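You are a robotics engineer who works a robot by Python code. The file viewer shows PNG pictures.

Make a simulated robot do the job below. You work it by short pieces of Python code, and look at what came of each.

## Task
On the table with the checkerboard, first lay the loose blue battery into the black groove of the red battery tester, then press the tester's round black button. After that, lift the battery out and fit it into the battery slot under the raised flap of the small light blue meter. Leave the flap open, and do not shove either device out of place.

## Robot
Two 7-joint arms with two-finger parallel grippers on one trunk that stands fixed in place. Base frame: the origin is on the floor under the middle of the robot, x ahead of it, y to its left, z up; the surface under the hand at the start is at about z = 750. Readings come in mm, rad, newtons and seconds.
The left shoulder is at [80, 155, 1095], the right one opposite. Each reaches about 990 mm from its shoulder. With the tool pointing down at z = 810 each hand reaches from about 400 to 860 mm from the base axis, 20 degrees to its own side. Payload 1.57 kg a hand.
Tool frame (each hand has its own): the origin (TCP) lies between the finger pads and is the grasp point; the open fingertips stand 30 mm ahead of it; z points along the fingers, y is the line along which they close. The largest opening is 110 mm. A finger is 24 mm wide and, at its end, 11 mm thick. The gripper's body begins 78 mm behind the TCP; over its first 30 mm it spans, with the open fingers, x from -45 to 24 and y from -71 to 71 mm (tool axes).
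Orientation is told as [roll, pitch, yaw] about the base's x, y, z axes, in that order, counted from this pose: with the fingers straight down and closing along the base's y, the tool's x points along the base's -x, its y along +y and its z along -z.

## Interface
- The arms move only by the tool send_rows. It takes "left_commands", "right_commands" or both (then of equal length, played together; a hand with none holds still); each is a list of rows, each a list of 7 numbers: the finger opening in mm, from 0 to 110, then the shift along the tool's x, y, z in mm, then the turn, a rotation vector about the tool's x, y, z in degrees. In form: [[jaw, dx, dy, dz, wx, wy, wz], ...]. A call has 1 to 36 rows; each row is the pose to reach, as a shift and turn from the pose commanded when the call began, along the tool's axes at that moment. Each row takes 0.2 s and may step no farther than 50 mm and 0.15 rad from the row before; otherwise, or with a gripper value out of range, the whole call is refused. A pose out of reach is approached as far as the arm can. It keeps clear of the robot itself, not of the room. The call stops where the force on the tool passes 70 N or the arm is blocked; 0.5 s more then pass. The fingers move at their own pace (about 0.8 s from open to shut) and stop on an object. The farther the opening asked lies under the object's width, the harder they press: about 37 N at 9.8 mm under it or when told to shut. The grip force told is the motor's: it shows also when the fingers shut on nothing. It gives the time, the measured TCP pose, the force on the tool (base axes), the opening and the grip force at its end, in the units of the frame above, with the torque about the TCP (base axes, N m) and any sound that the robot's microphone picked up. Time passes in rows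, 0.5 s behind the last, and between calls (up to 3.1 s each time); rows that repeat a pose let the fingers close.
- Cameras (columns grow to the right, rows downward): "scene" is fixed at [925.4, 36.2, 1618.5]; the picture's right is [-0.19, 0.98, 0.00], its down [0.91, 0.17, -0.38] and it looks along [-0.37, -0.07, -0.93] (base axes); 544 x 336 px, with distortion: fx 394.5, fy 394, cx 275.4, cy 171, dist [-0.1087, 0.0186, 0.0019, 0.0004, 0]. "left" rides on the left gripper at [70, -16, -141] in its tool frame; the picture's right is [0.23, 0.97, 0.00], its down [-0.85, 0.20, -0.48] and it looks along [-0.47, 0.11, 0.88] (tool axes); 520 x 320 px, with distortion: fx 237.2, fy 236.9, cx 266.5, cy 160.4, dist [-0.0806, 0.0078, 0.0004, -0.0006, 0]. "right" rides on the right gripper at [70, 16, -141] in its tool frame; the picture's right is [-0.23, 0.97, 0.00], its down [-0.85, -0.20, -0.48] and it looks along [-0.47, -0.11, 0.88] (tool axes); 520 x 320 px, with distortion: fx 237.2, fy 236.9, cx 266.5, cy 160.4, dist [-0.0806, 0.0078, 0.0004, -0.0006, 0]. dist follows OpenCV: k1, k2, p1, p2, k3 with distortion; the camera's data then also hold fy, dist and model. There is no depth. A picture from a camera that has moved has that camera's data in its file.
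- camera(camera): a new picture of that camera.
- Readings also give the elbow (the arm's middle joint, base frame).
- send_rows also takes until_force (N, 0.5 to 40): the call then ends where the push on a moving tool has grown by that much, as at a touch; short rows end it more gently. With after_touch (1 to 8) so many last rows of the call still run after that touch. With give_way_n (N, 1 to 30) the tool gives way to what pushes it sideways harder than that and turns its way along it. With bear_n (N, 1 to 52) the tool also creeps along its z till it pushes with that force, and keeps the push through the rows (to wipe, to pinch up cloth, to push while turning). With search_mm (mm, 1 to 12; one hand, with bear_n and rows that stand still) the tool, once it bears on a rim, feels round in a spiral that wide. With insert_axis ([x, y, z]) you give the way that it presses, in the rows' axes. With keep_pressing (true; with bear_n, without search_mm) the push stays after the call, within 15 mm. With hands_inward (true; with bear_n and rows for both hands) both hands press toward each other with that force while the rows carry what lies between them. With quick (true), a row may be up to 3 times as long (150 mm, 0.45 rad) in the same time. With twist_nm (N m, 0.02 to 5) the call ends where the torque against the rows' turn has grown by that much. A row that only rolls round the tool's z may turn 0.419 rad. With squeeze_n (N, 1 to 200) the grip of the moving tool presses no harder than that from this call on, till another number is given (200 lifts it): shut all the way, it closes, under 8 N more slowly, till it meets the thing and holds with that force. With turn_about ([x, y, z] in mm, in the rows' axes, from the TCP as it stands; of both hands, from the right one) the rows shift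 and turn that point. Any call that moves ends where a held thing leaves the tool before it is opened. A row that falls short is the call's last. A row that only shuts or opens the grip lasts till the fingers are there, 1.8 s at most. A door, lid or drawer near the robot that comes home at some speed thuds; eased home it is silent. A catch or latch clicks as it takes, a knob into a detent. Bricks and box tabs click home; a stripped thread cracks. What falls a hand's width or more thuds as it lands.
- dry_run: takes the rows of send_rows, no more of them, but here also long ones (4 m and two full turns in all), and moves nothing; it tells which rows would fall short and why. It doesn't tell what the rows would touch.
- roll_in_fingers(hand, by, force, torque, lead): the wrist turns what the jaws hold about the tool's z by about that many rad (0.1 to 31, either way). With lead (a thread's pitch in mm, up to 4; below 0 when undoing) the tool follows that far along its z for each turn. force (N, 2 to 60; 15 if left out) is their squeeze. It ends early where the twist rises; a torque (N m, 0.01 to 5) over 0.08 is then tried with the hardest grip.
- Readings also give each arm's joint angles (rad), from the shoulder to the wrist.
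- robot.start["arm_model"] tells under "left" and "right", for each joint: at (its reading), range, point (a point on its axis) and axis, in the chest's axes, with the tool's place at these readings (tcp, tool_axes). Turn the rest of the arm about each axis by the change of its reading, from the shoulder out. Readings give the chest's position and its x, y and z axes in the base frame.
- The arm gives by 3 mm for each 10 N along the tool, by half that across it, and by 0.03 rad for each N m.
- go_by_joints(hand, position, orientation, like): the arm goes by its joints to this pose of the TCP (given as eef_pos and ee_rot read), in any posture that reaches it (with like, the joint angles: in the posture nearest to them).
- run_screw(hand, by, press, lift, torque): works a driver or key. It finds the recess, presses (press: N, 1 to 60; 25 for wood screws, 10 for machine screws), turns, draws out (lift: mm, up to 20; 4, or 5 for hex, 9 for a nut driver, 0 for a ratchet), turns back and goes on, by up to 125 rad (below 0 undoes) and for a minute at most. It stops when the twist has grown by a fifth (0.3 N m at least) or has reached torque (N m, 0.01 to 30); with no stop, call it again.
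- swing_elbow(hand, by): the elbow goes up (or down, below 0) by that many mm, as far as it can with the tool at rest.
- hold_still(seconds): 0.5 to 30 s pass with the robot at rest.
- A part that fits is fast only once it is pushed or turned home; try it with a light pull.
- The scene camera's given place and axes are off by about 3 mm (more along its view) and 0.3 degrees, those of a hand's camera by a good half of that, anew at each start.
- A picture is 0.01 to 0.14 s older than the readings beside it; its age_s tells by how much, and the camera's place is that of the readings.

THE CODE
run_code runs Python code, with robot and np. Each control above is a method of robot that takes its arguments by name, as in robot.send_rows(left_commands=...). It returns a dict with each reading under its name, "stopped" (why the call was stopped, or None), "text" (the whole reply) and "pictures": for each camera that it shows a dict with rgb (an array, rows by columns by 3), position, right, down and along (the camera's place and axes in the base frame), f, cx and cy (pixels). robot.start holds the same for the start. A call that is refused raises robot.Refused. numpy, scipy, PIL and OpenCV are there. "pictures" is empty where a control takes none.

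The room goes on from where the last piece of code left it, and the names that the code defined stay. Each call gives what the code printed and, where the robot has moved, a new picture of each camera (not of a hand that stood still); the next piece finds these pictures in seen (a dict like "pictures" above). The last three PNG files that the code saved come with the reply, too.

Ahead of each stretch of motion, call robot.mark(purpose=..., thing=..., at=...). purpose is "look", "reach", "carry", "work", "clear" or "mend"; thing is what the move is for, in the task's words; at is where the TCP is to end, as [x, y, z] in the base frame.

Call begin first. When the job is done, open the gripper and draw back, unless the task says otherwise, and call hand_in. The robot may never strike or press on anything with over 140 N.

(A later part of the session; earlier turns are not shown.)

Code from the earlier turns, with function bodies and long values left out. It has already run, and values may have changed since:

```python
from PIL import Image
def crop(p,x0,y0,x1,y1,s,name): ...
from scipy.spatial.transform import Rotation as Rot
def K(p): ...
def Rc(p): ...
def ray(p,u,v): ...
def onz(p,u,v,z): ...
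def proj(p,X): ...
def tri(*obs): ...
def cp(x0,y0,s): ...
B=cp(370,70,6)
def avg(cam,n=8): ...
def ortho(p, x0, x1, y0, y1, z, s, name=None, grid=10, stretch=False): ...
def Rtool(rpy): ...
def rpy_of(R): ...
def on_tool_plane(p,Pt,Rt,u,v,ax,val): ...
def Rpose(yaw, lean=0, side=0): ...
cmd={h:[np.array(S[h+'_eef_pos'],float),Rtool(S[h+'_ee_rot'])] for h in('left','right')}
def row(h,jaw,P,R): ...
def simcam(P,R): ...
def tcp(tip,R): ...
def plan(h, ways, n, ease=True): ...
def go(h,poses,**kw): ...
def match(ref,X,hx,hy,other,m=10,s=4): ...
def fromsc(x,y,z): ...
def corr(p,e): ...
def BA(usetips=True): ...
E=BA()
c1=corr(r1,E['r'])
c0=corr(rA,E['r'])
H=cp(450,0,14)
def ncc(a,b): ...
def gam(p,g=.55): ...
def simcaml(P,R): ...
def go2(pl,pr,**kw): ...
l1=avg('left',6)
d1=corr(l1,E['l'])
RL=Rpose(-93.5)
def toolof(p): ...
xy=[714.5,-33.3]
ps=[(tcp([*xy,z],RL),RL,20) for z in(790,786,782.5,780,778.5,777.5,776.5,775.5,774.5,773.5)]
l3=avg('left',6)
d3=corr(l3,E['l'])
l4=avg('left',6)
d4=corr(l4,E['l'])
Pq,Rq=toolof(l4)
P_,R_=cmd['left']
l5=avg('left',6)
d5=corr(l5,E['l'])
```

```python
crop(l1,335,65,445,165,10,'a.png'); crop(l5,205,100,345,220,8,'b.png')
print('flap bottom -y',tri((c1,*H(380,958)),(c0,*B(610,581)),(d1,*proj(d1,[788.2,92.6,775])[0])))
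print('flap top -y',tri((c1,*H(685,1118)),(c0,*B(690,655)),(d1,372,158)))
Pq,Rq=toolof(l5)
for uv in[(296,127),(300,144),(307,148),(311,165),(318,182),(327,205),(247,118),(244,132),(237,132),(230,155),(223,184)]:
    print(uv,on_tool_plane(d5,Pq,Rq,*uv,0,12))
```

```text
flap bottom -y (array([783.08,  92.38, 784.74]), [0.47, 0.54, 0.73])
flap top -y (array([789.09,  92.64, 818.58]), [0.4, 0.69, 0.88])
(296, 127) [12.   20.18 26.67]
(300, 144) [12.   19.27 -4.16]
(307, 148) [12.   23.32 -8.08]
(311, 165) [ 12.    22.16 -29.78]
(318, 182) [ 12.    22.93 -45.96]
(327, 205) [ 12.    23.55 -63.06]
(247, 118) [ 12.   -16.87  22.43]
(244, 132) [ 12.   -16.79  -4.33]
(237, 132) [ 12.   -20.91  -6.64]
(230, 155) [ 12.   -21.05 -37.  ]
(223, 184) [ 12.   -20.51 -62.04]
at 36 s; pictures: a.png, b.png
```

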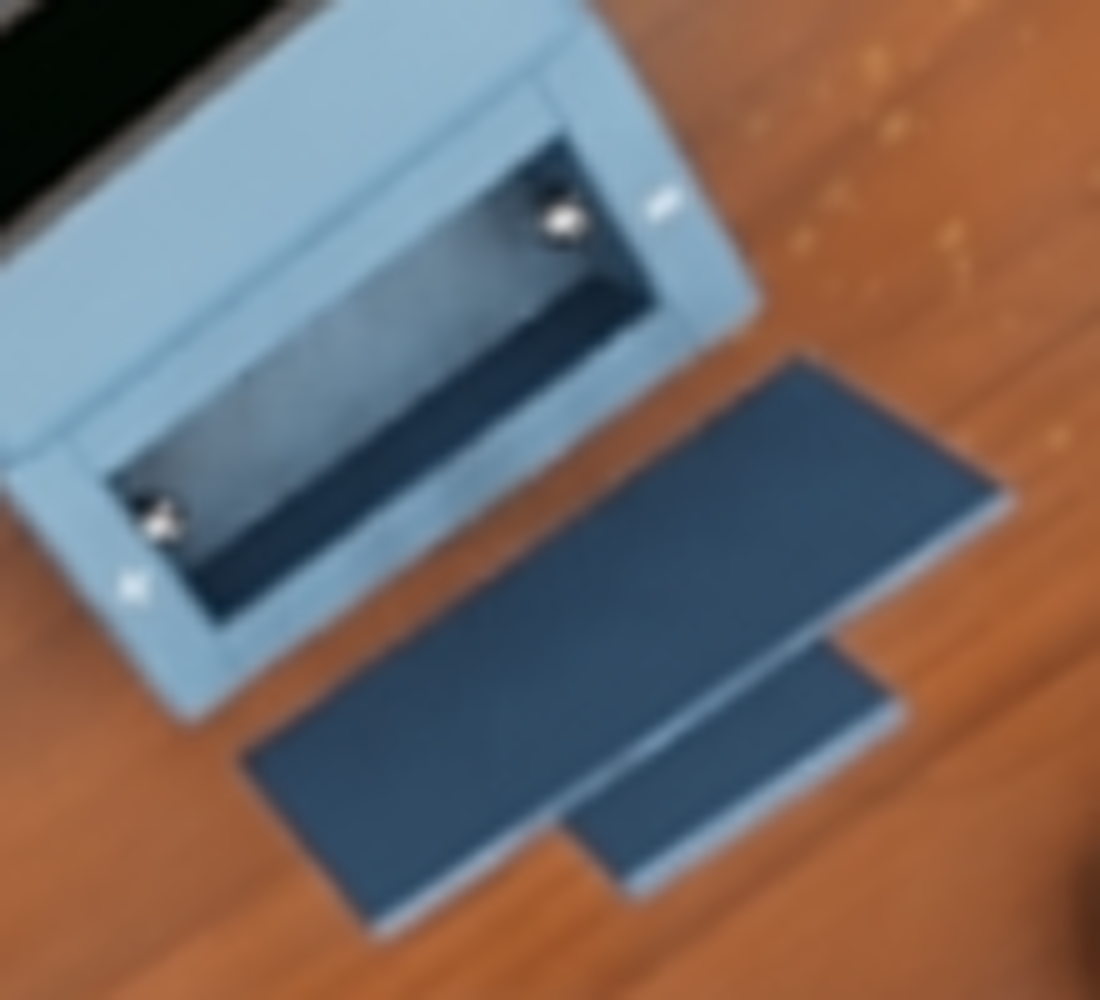

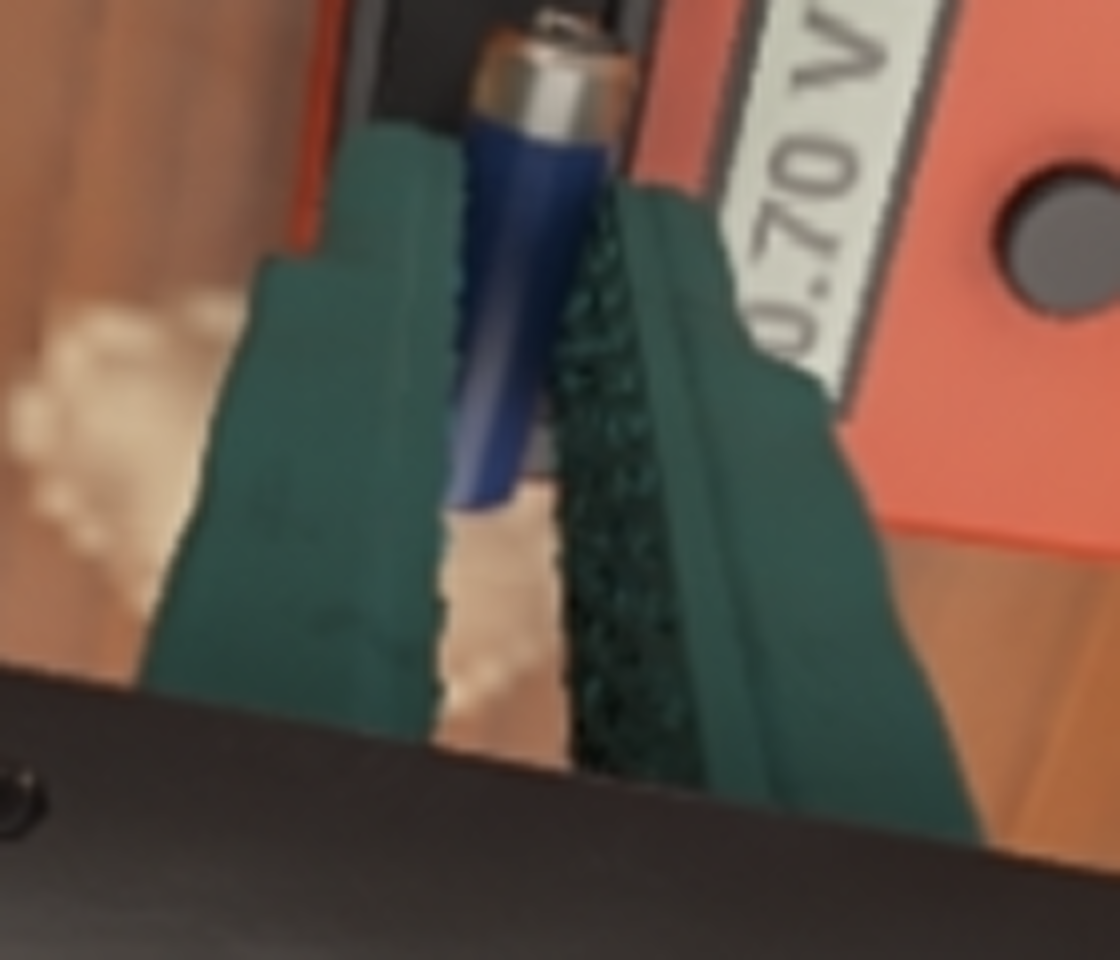

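```python
RM=Rpose(90)
ways=[(tcp([728,42,817],RM),Rpose(12),0),(tcp([750,113,809],RM),Rpose(81),0),(tcp([759,130,793],RM),RM,0)]
ps=plan('left',ways,31)
print(robot.dry_run(left_commands=[row('left',j,P,R) for P,R,j in ps])['text'])
print(max(Rot.from_matrix(a[1].T@b[1]).magnitude() for a,b in zip(ps,ps[1:])))
n=31
while max(Rot.from_matrix(a[1].T@b[1]).magnitude() for a,b in zip(ps,ps[1:]))>.149: n+=1; ps=plan('left',ways,n)
r=go('left',ps)
l6=avg('left',8); d6=corr(l6,E['l']); Pq,Rq=toolof(l6); tq=Pq+30*Rq[:,2]; print(tq)
crop(gam(l6,.7),225,75,315,175,11,'b.png')
a=ortho(d6,735,790,85,180,775.5,11); b=ortho(d6,735,790,85,180,tq[2],11)
Image.fromarray(np.vstack([a,b])).save('a.png')
```

```text
left hand would fall short: row 30, 31 (row 30: joint 7 at its end (1 is at the shoulder); short by 2.0 mm and 1.117 rad; another posture of the arm reaches the last pose)
0.1368161726562313
stopped None t 43.1 pos [758.  129.6 824.2] cmd [759. 130. 823.] rot [-0.17  0.17 89.67] tip [758.09 129.51 794.2 ] F [0.1, 0.1, -0.1] T [0.0, 0.02, -0.01] w 12.9 g 14.5
  > left joints allow a turn about the tool's z of: [5.061, -1.745]
[759.39 128.82 794.28]
at 43 s; pictures: scene, left, b.png, a.png
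```

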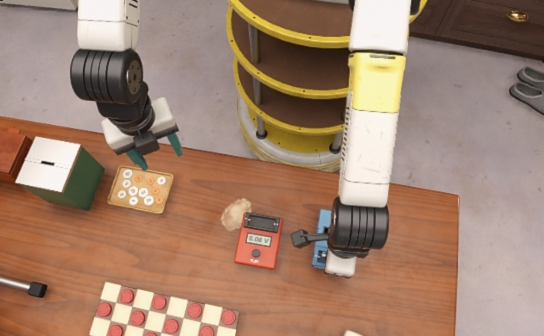

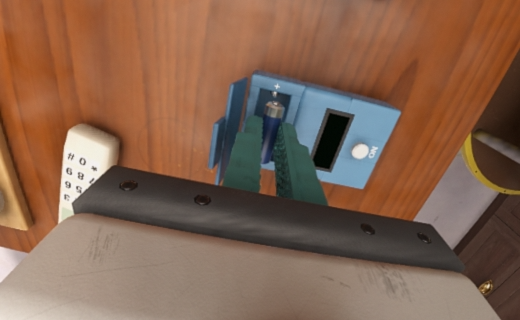

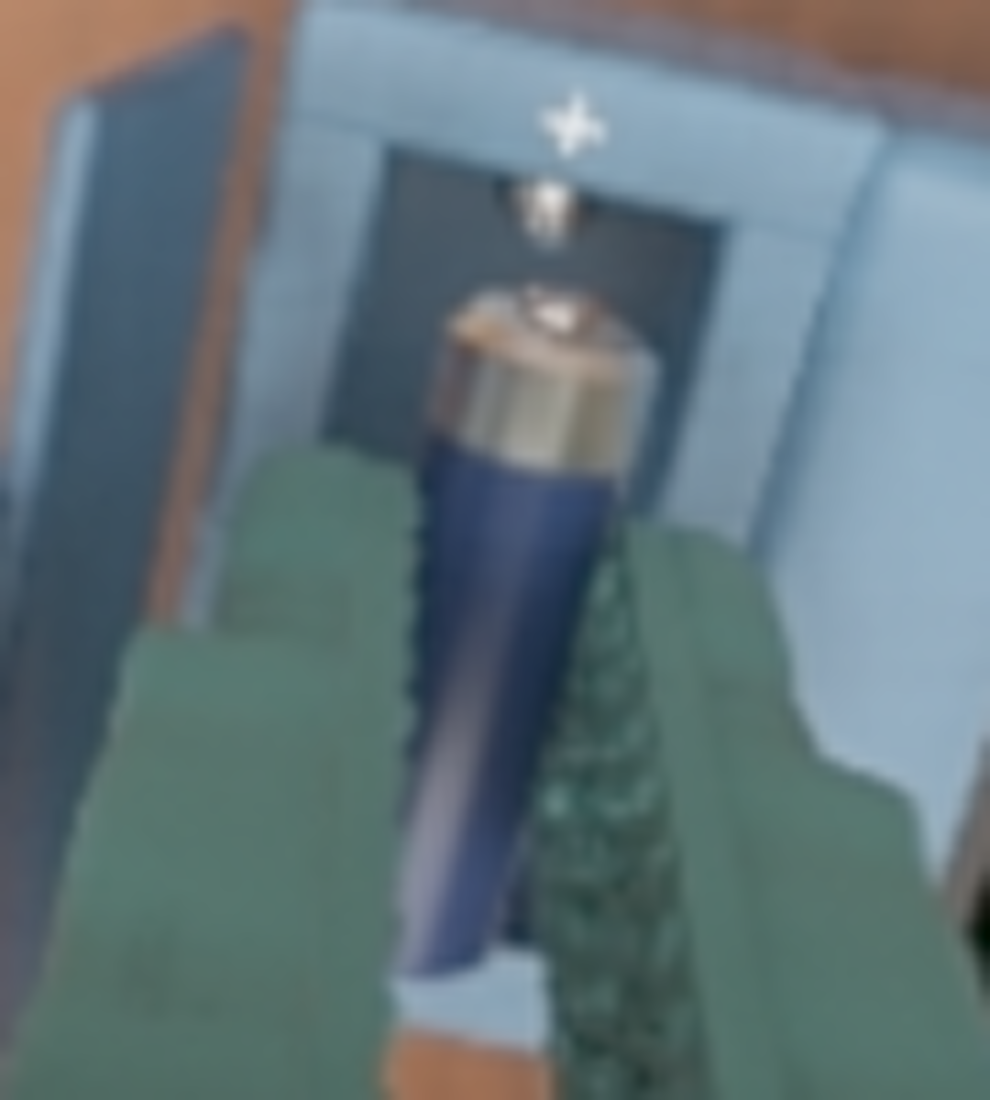

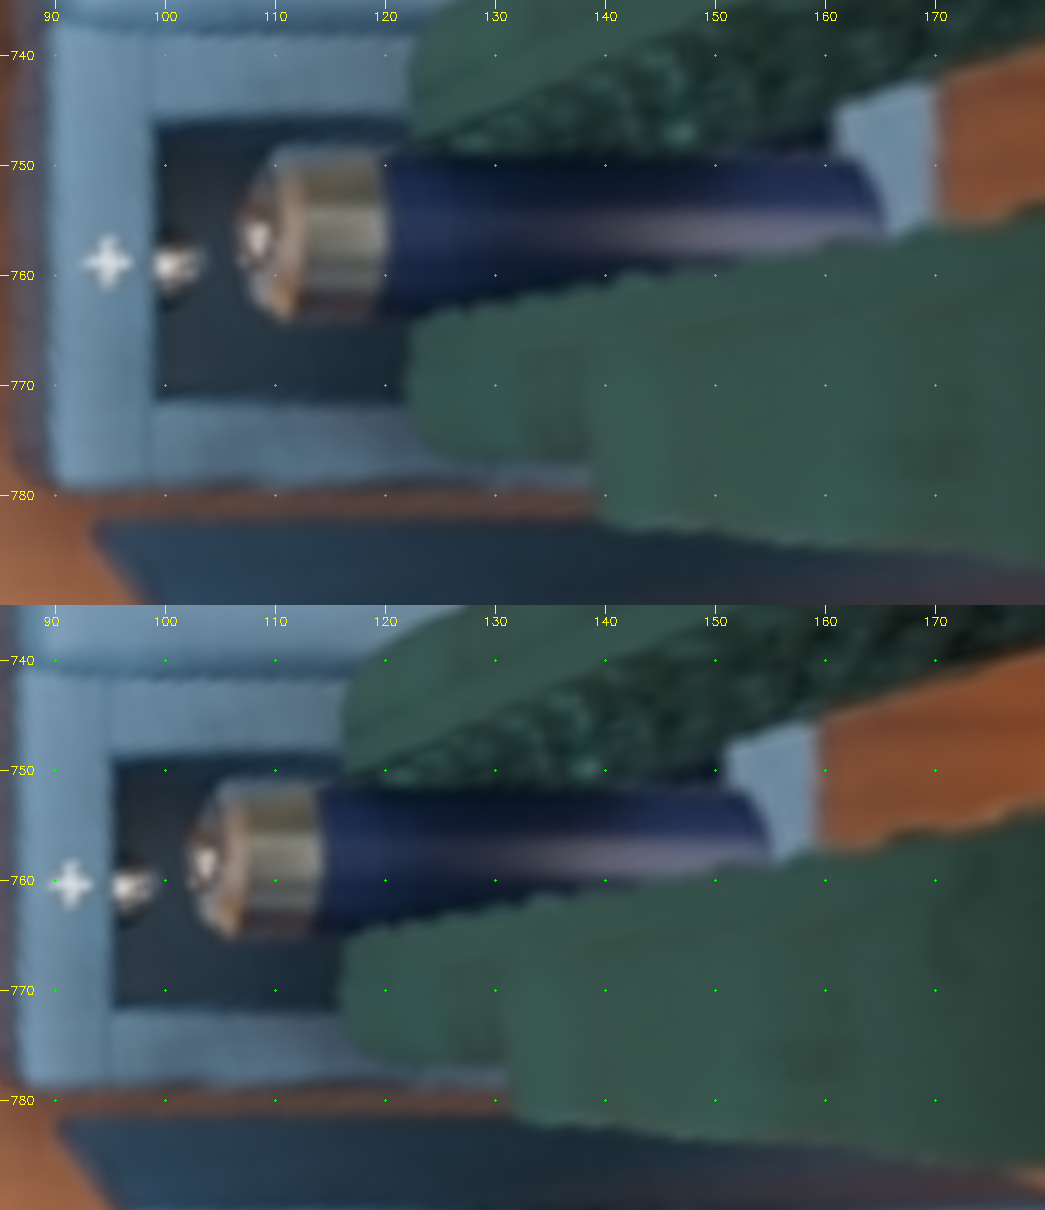

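```python
xy=[759.3,130.3]
ps=[(tcp([*xy,z],RM),RM,0) for z in(789,785,781.5,779,777.5,776.5,775.5,774.5,773.5,772.5,771.5)]
r=go('left',ps,until_force=3)
l7=avg('left',8); d7=corr(l7,E['l']); Pq,Rq=toolof(l7); tq=Pq+30*Rq[:,2]; print(tq)
crop(gam(l7,.7),225,75,315,175,11,'b.png')
a=ortho(d7,735,790,85,180,tq[2]-.3,11,'a.png')
```

```text
stopped stopped in row 8 (left hand): the force on the tool changed by as much as was asked; the commanded pose now lies on the row's line, as far along as the tool got t 45.2 pos [758.5 130.4 807.9] cmd [758.5 130.4 807.9] rot [-0.23  0.06 89.55] tip [758.62 130.37 777.9 ] F [0.5, -0.7, -0.5] T [0.0, 0.01, -0.03] w 12.9 g 14.4
  > left joints allow a turn about the tool's z of: [5.061, -1.745]
  > stopped in row 8 (left hand): the force on the tool changed by as much as was asked; the commanded pose now lies on the row's line, as far along as the tool got
[759.69 130.63 777.09]
at 45 s; pictures: scene, left, b.png, a.png
```

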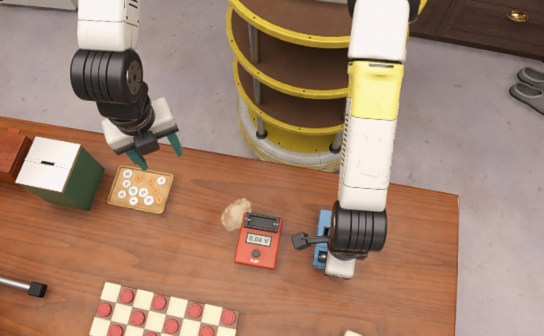

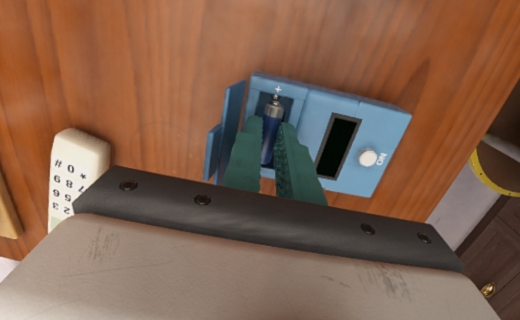

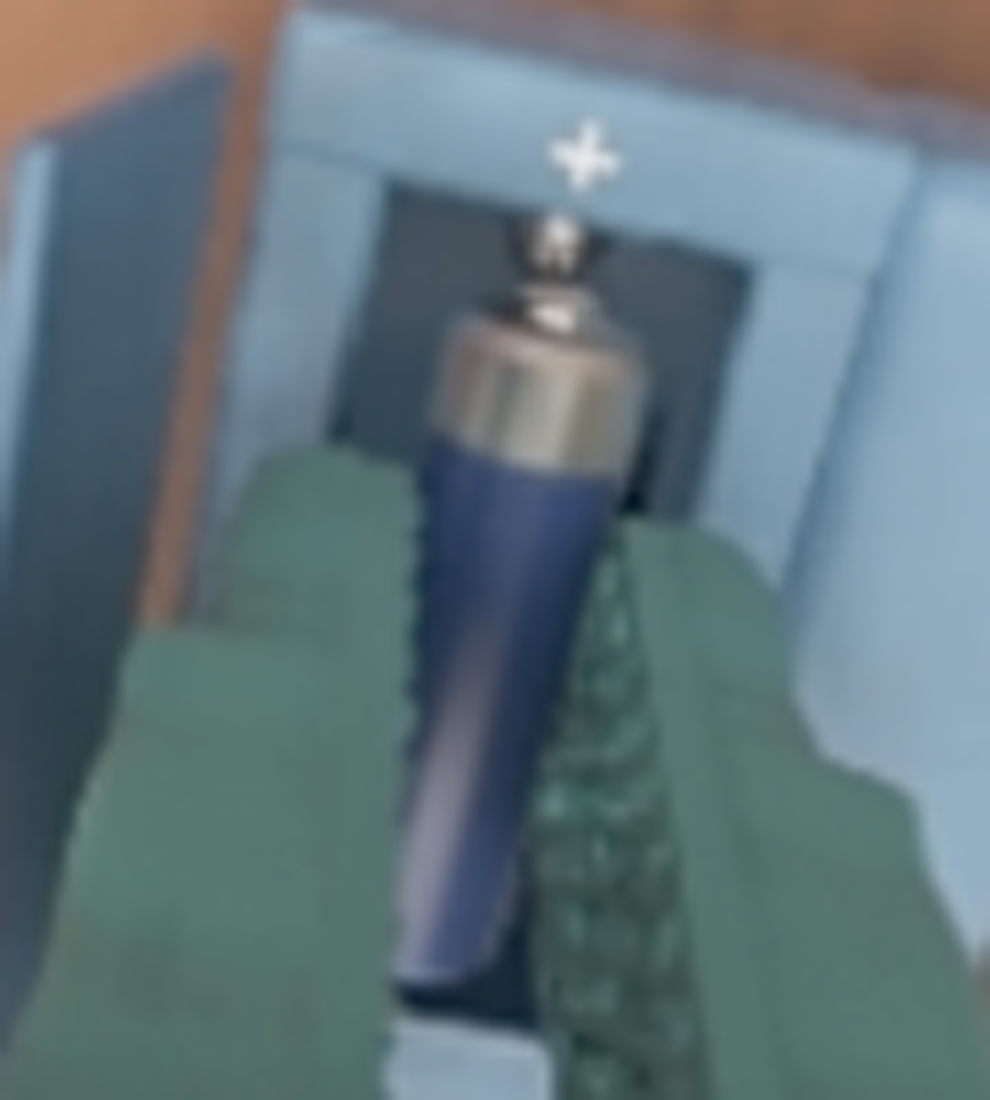

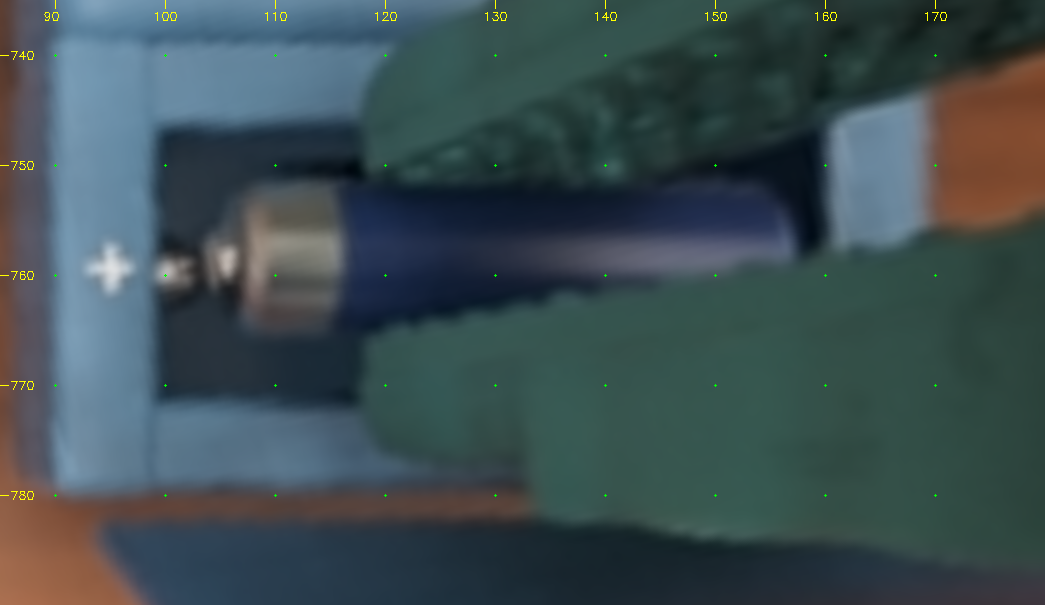

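```python
P_,R_=cmd['left']
robot.mark(purpose='clear',thing='blue battery in the slot of the meter',at=P_.round().tolist())
r=go('left',[(P_,R_,18)])
l8=avg('left',8); d8=corr(l8,E['l']); Pq,Rq=toolof(l8); tq=Pq+30*Rq[:,2]; print(tq)
crop(gam(l8,.6),225,75,315,175,11,'b.png')
a=ortho(d8,735,790,85,180,tq[2]-.3,11,stretch=(0,170)); b=ortho(d8,735,790,85,180,tq[2]-9,11,stretch=(0,170))
Image.fromarray(np.vstack([a,b])).save('a.png')
```

```text
stopped None t 45.9 pos [760.3 130.2 807.5] cmd [758.5 130.4 807.9] rot [-0.11 -0.06 89.55] tip [760.36 130.23 777.5 ] F [-1.2, -0.9, 0.2] T [-0.01, 0.01, 0.04] w 17.6 g 0.1
  > left joints allow a turn about the tool's z of: [5.061, -1.745]
[759.42 128.99 777.41]
at 46 s; pictures: scene, left, b.png, a.png
```

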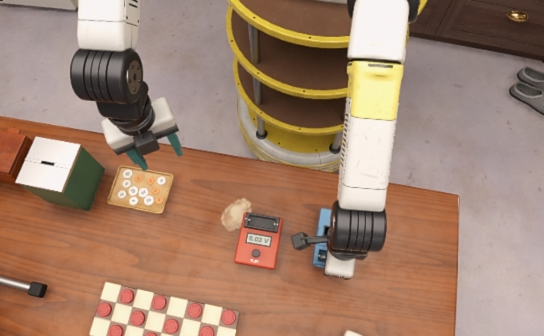

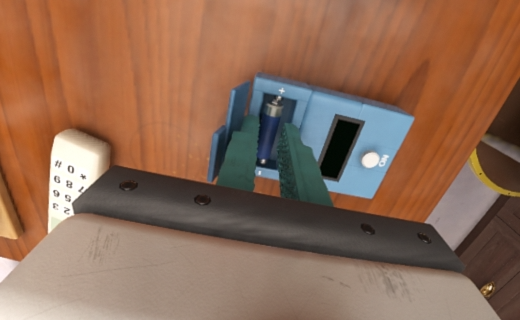

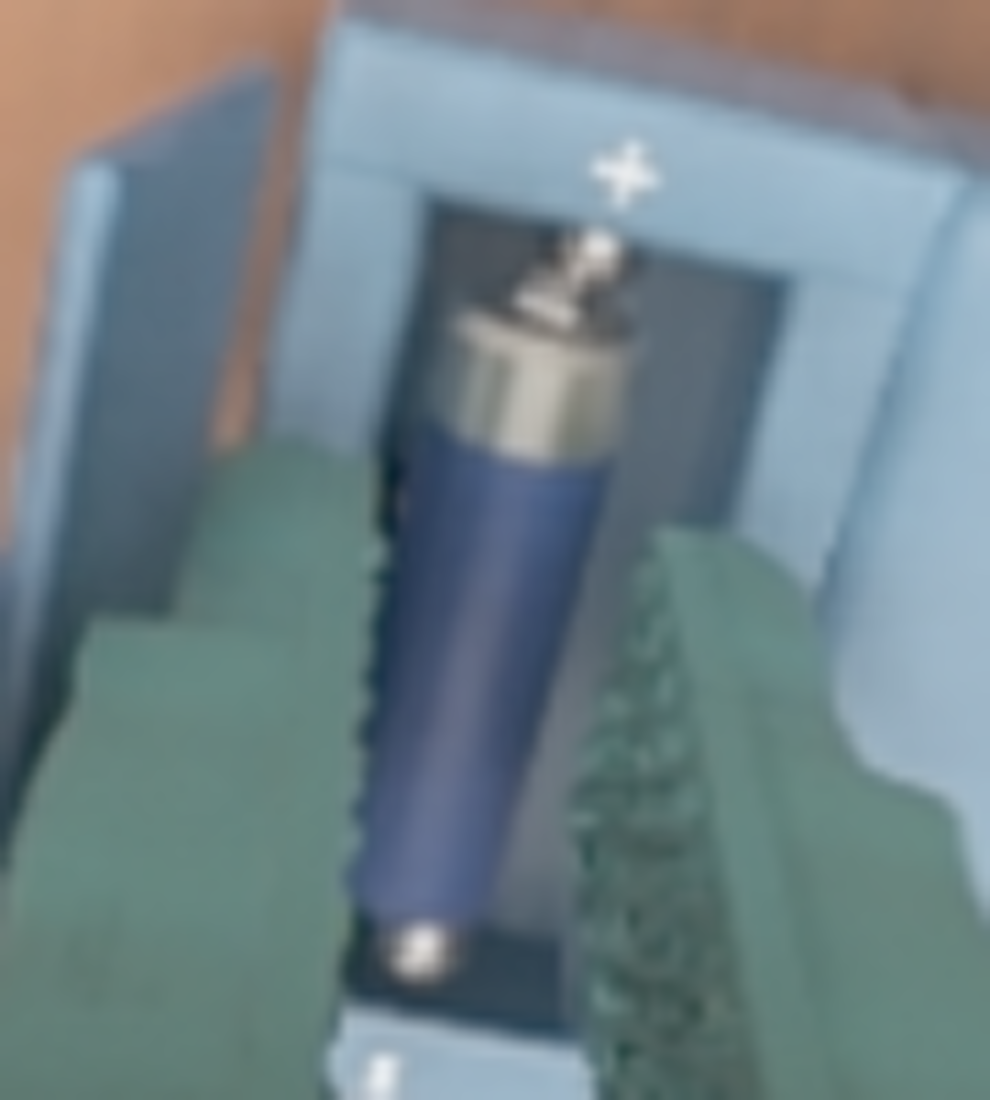

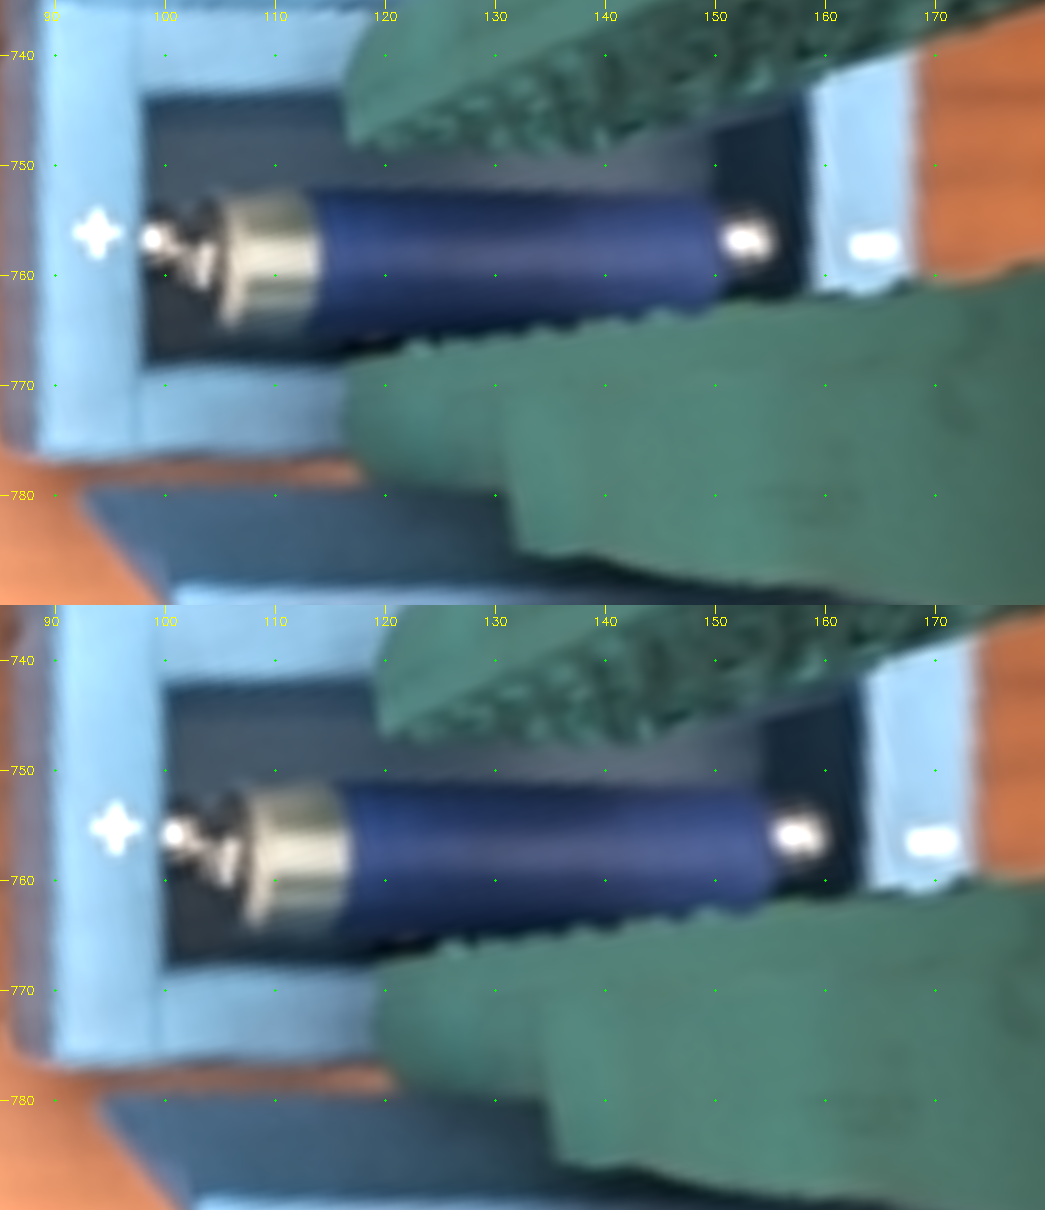

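```python
P_,R_=cmd['left']; print(P_)
robot.mark(purpose='reach',thing='plus end of the blue battery in the slot of the meter',at=[757,120,818])
RM2=Rpose(89.6)
r=go('left',[(tcp([758.2,130.2,781.5],RM2),RM2,18),(tcp([757.6,128.5,785.5],RM2),RM2,18),(tcp([757,125,788],RM2),RM2,8),(tcp([756.7,121.5,788],RM2),RM2,0),(tcp([756.6,120,787],RM2),RM2,0)])
l9=avg('left',8); d9=corr(l9,E['l']); Pq,Rq=toolof(l9); tq=Pq+30*Rq[:,2]; print(tq)
a=ortho(d9,735,790,85,180,777,11,stretch=(0,200)); b=ortho(d9,735,790,85,180,tq[2],11,stretch=(0,200))
Image.fromarray(np.vstack([a,b])).save('a.png')
```

```text
[758.5 130.4 807.9]
stopped None t 47.4 pos [757.1 119.5 815.6] cmd [756.6 120.  817. ] rot [ 0.11 -0.11 90.01] tip [757.04 119.56 785.6 ] F [-0.1, -0.4, -0.3] T [-0.01, 0.0, -0.02] w 0.0 g 26.6
  > left joints allow a turn about the tool's z of: [5.061, -1.745]
[755.8  117.67 787.32]
at 47 s; pictures: scene, left, a.png
```

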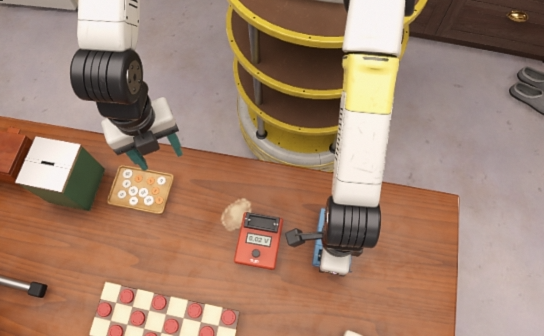

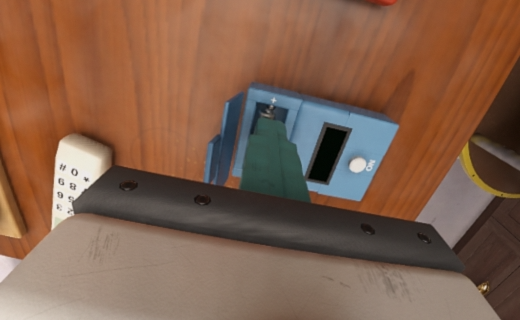

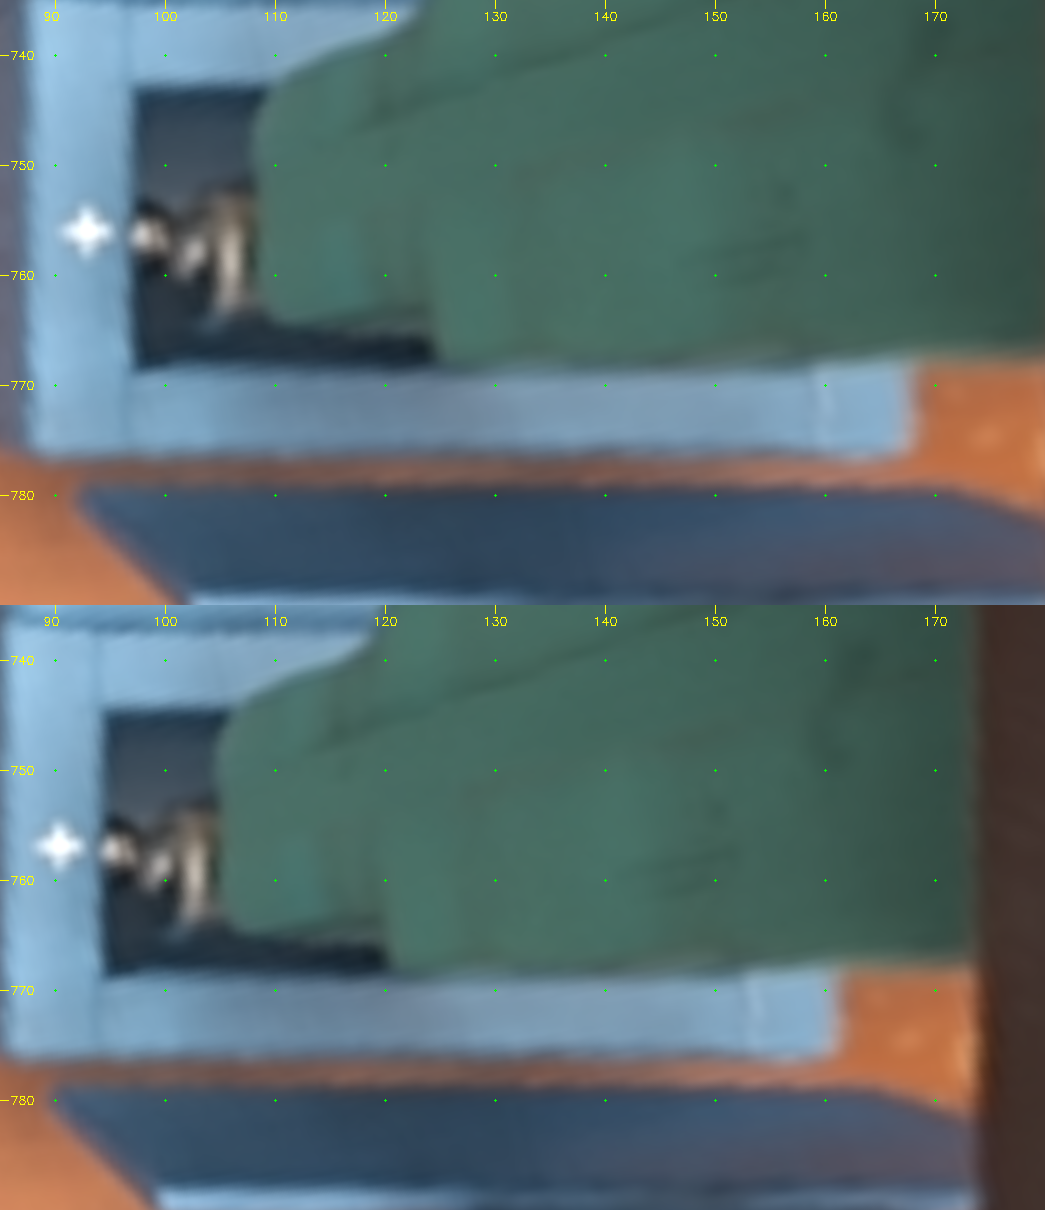

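```python
robot.mark(purpose='work',thing='press the blue battery home in the slot of the meter',at=[758,121,805])
ps=[(tcp([757.8,121.3,z],RM2),RM2,0) for z in(784,781.5,780,778.5,777,776,775,774,773,772,771,770)]
r=go('left',ps,until_force=10)
l10=avg('left',8); d10=corr(l10,E['l']); Pq,Rq=toolof(l10); tq=Pq+30*Rq[:,2]; print(tq)
ortho(d10,735,790,85,180,777,11,'a.png',stretch=(0,200))
```

```text
stopped stopped in row 12 (left hand): the force on the tool changed by as much as was asked; the commanded pose now lies on the row's line, as far along as the tool got t 50.4 pos [757.5 120.3 804.7] cmd [757.5 120.3 804.7] rot [ 0.11 -0.11 90.01] tip [757.44 120.36 774.7 ] F [0.9, 0.1, 1.3] T [-0.04, 0.01, 0.02] w 0.0 g 27.7
  > left joints allow a turn about the tool's z of: [5.061, -1.745]
  > stopped in row 12 (left hand): the force on the tool changed by as much as was asked; the commanded pose now lies on the row's line, as far along as the tool got
[758.41 121.28 774.06]
at 51 s; pictures: scene, left, a.png
```

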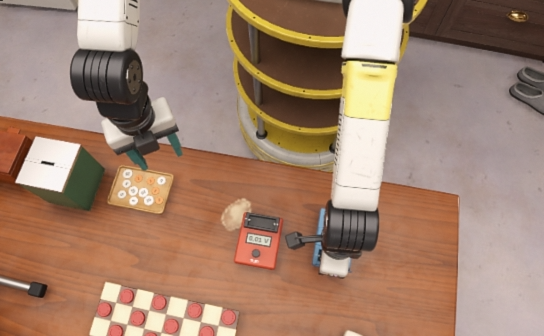

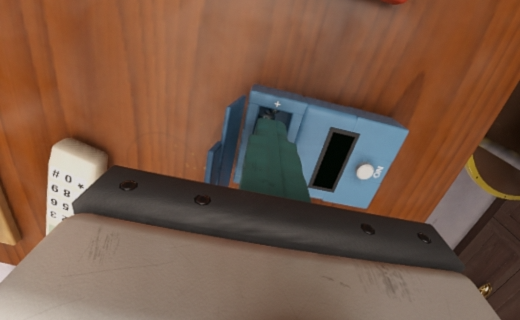

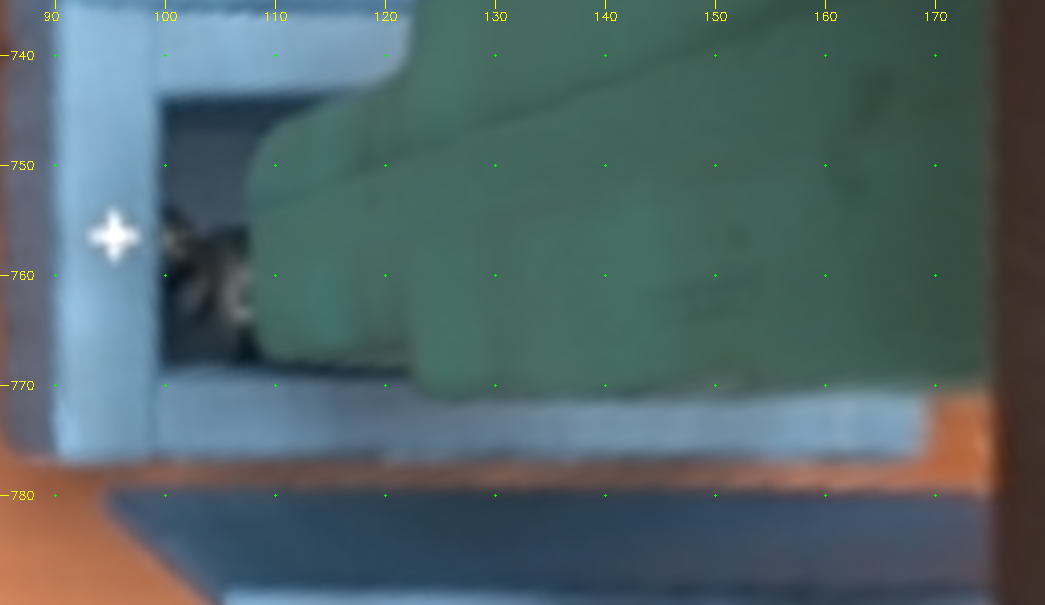

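```python
robot.mark(purpose='clear',thing='blue battery in the slot of the meter',at=[748,130,840])
r=go('left',plan('left',[(tcp([757.2,121,786],RM2),RM2,0),(tcp([750,129,808],RM2),RM2,30)],6))
l11=avg('left',10); d11=corr(l11,E['l']); Pq,Rq=toolof(l11); tq=Pq+30*Rq[:,2]; print(tq)
a=ortho(d11,735,790,85,180,777,11,stretch=(0,200)); b=ortho(d11,735,790,85,180,768,11,stretch=(0,200))
Image.fromarray(np.vstack([a,b])).save('a.png')
crop(gam(l11,.6),215,65,305,165,11,'b.png')
```

```text
stopped None t 52.1 pos [751.4 128.7 837.8] cmd [750. 129. 838.] rot [-0.17  0.11 89.55] tip [751.49 128.64 807.8 ] F [-0.5, 0.0, -0.7] T [-0.01, 0.0, -0.02] w 30.1 g 0.1
  > left joints allow a turn about the tool's z of: [5.061, -1.745]
[750.25 128.89 808.27]
at 52 s; pictures: scene, left, a.png, b.png
```

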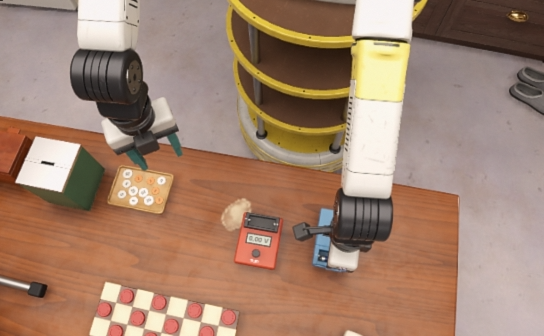

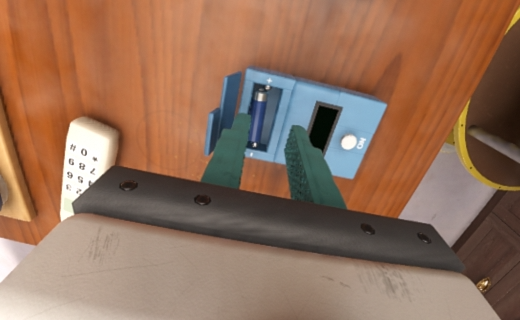

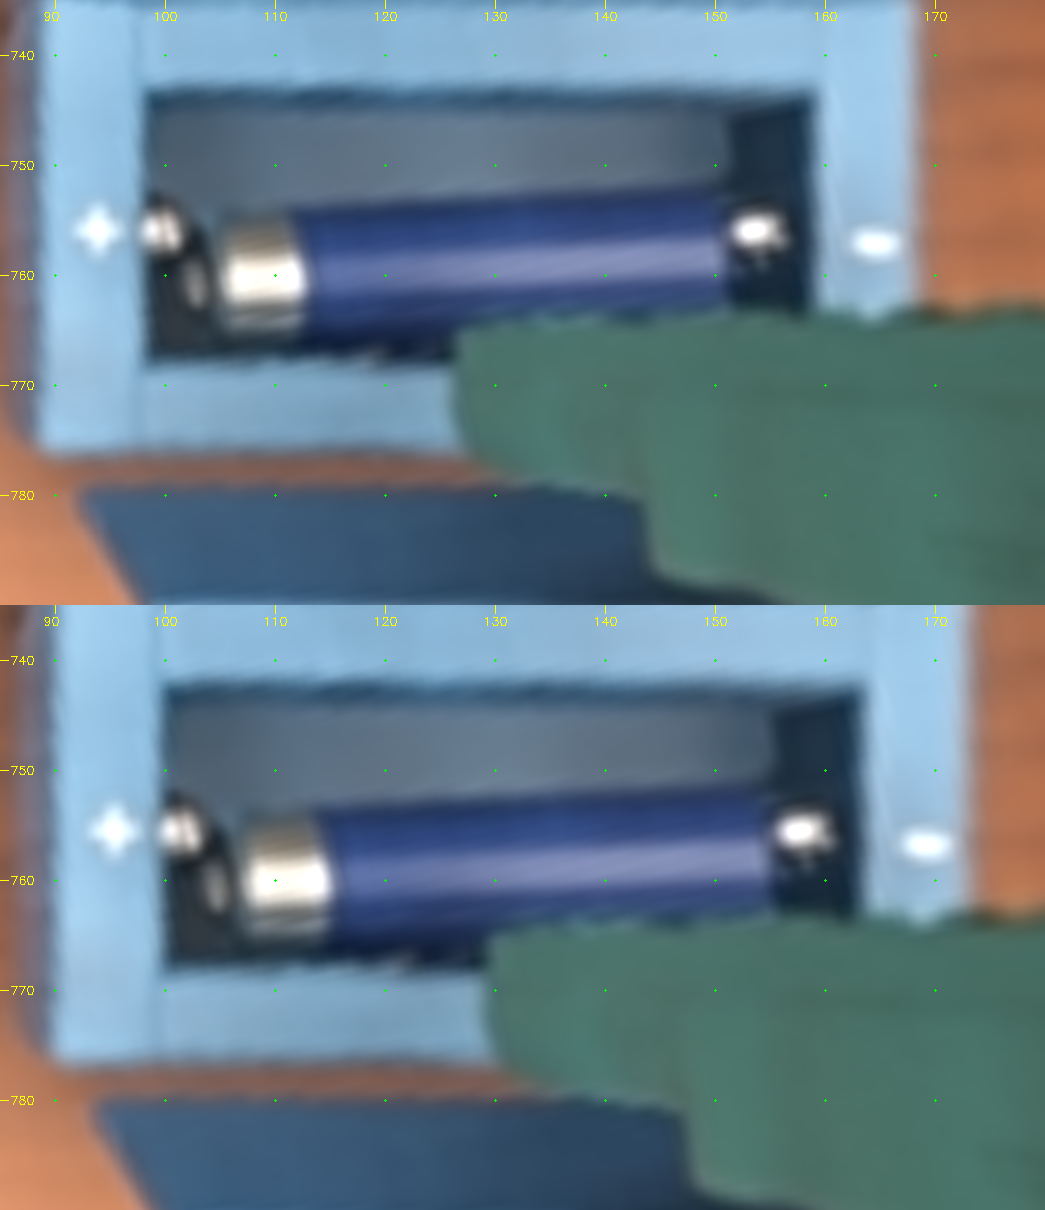

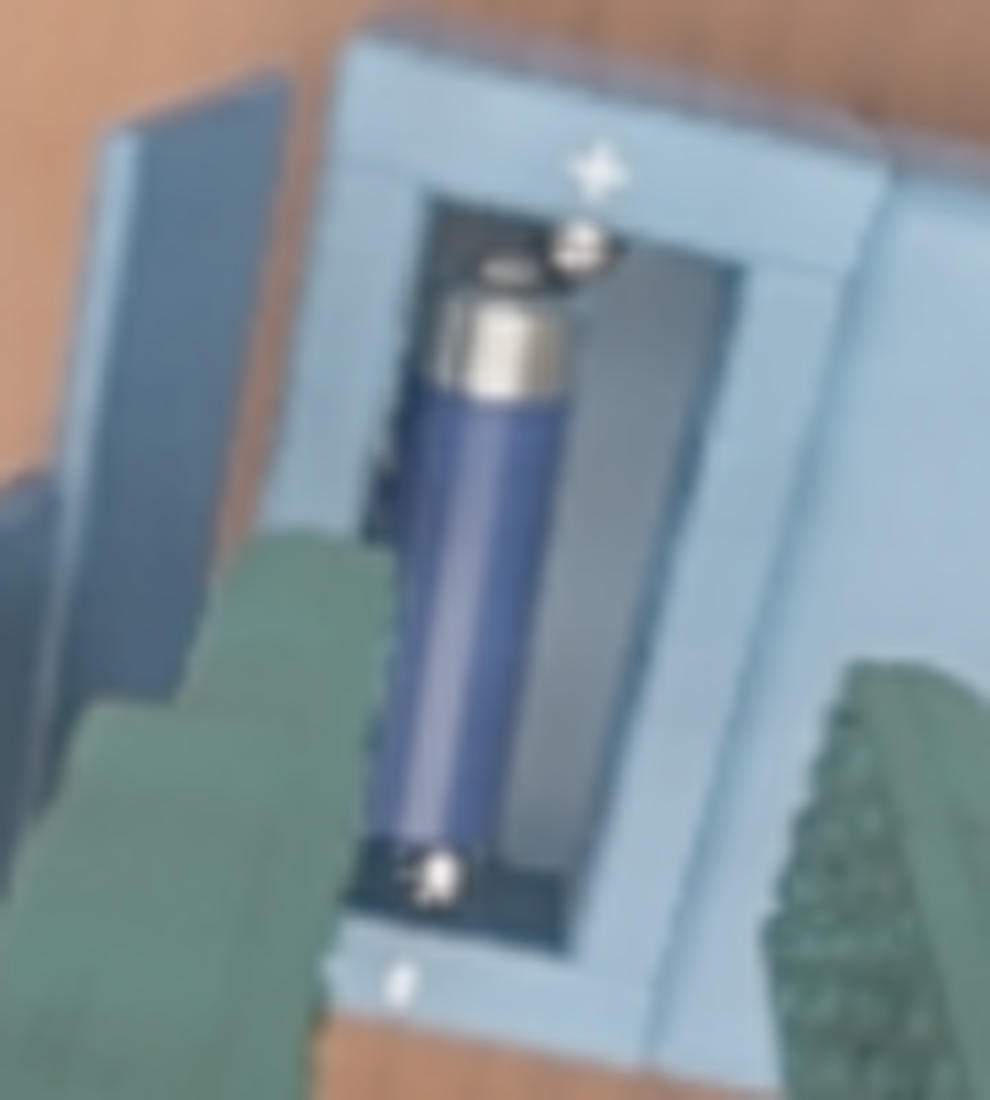

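```python
RN=Rpose(90,3,11); print(RN[:,2])
ps=plan('left',[(tcp([752,124,795],Rpose(90,2,5)),Rpose(90,2,5),0),(tcp([757.3,122,782.5],RN),RN,0)],7)
print(robot.dry_run(left_commands=[row('left',j,P,R) for P,R,j in ps]+[row('left',0,tcp([757.3,122,771],RN),RN)])['text'])
print(np.linalg.norm(tcp([757.3,122,771],RN)-243*RN[:,2]-[80,155,1095]))
```

```text
[-0.19  0.05 -0.98]
every row is in reach
733.0225511551988
at 52 s; pictures: scene
```

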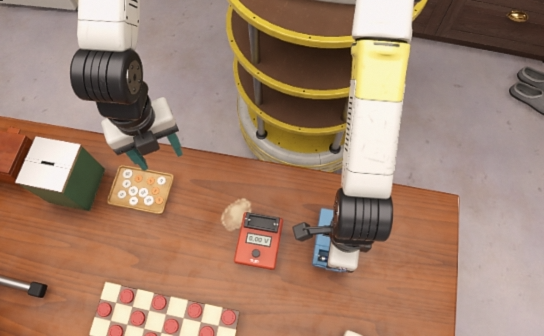

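```python
robot.mark(purpose='mend',thing="centre the blue battery's plus end on the contact in the meter's slot",at=tcp([751,122,776],RN).round().tolist())
r=go('left',ps)
def look(name='a.png',zs=None):
    p=avg('left',8); d=corr(p,E['l']); Pq,Rq=toolof(p); tq=Pq+30*Rq[:,2]; print('tq',tq)
    Image.fromarray(np.vstack([ortho(d,735,790,85,150,z,14,stretch=(0,200),grid=5) for z in (zs or (777,tq[2]))])).save(name); return p,d
l12,d12=look()
```

```text
stopped None t 54.5 pos [763.8 121.9 811.6] cmd [763.02 120.43 811.91] rot [10.94 -2.98 89.5 ] tip [758.12 123.48 782.19] F [-0.5, 0.0, 0.8] T [-0.03, -0.02, -0.04] w 0.0 g 28.6
  > left joints allow a turn about the tool's z of: [4.712, -1.571]
tq [758.39 122.61 783.07]
at 55 s; pictures: scene, left, a.png
```

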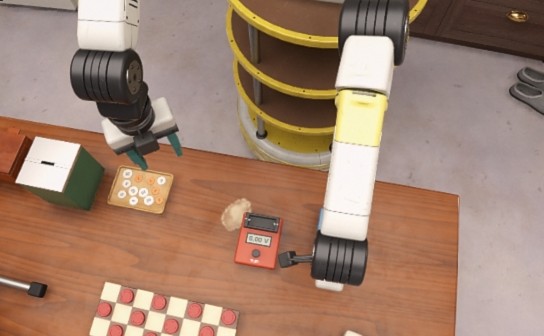

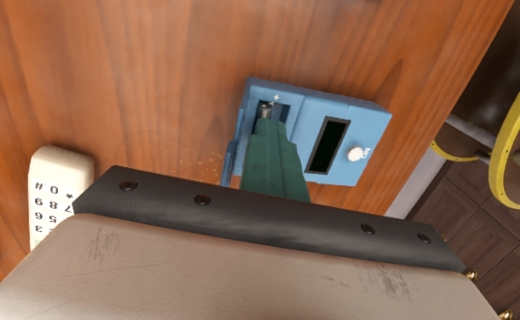

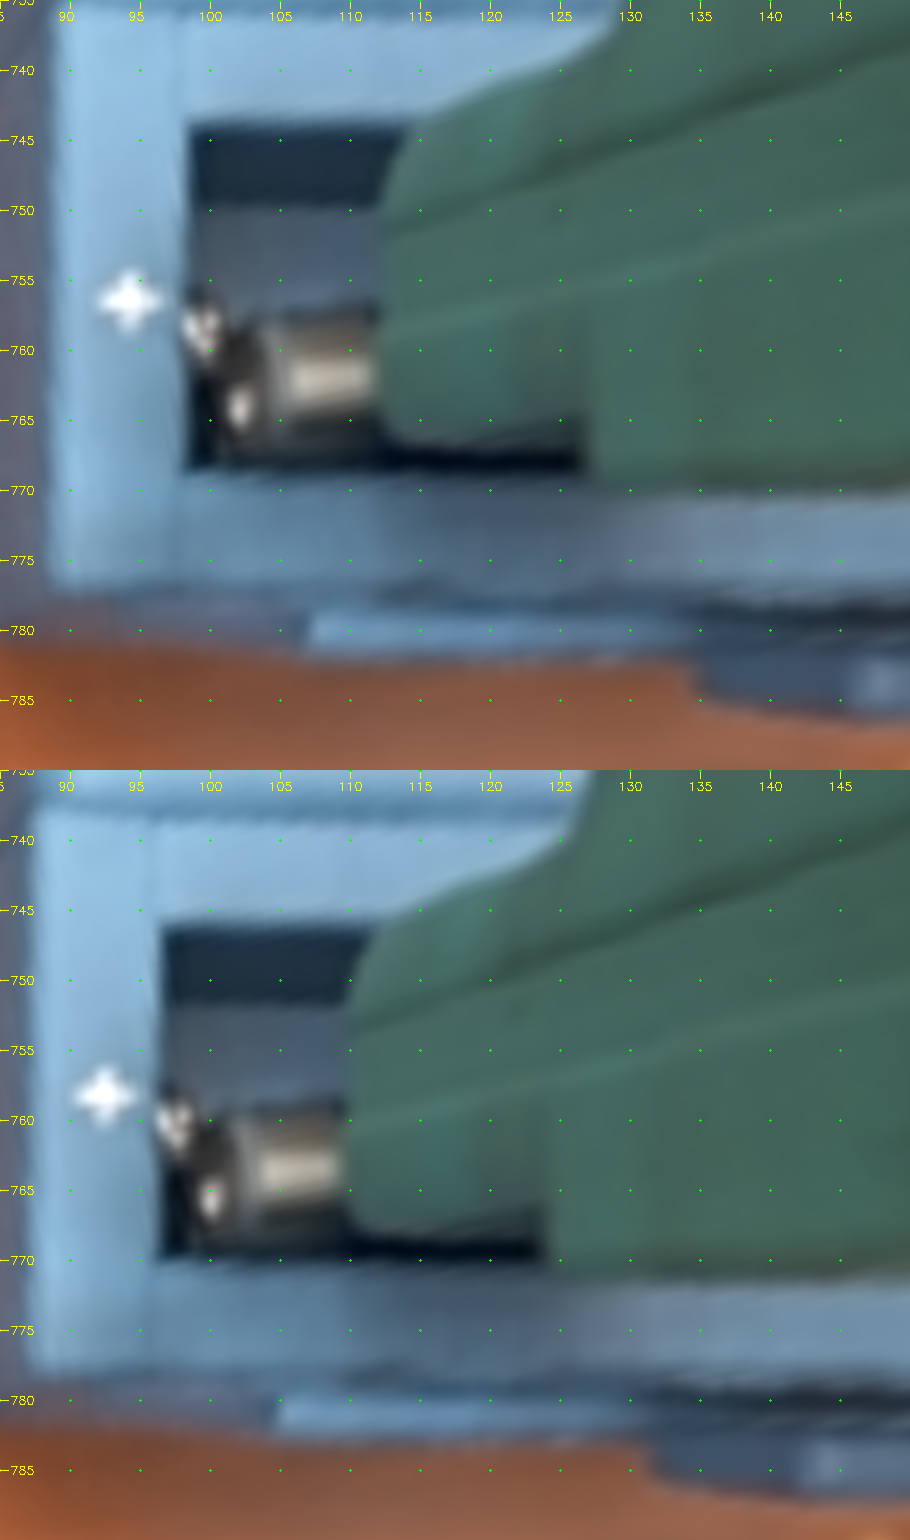

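```python
ps=[(tcp([x,122,z],RN),RN,0) for x,z in((757.1,779),(756.9,776),(756.7,773.5),(756.3,771.8),(755.3,771.3),(754.2,771.2),(753.1,771.2),(752.2,771.2))]
r=go('left',ps)
l13,d13=look(zs=(777,768))
print(np.abs(l13['f32']-l12['f32']).mean())
```

```text
stopped None t 56.4 pos [760.  120.7 806.3] cmd [757.92 120.43 800.61] rot [10.49 -2.75 89.38] tip [754.56 122.17 776.83] F [3.3, -0.4, 9.6] T [-0.08, -0.07, 0.03] w 0.0 g 29.1
  > left joints allow a turn about the tool's z of: [4.887, -1.571]
tq [754.81 122.02 776.06]
6.4654145
at 56 s; pictures: scene, left, a.png
```

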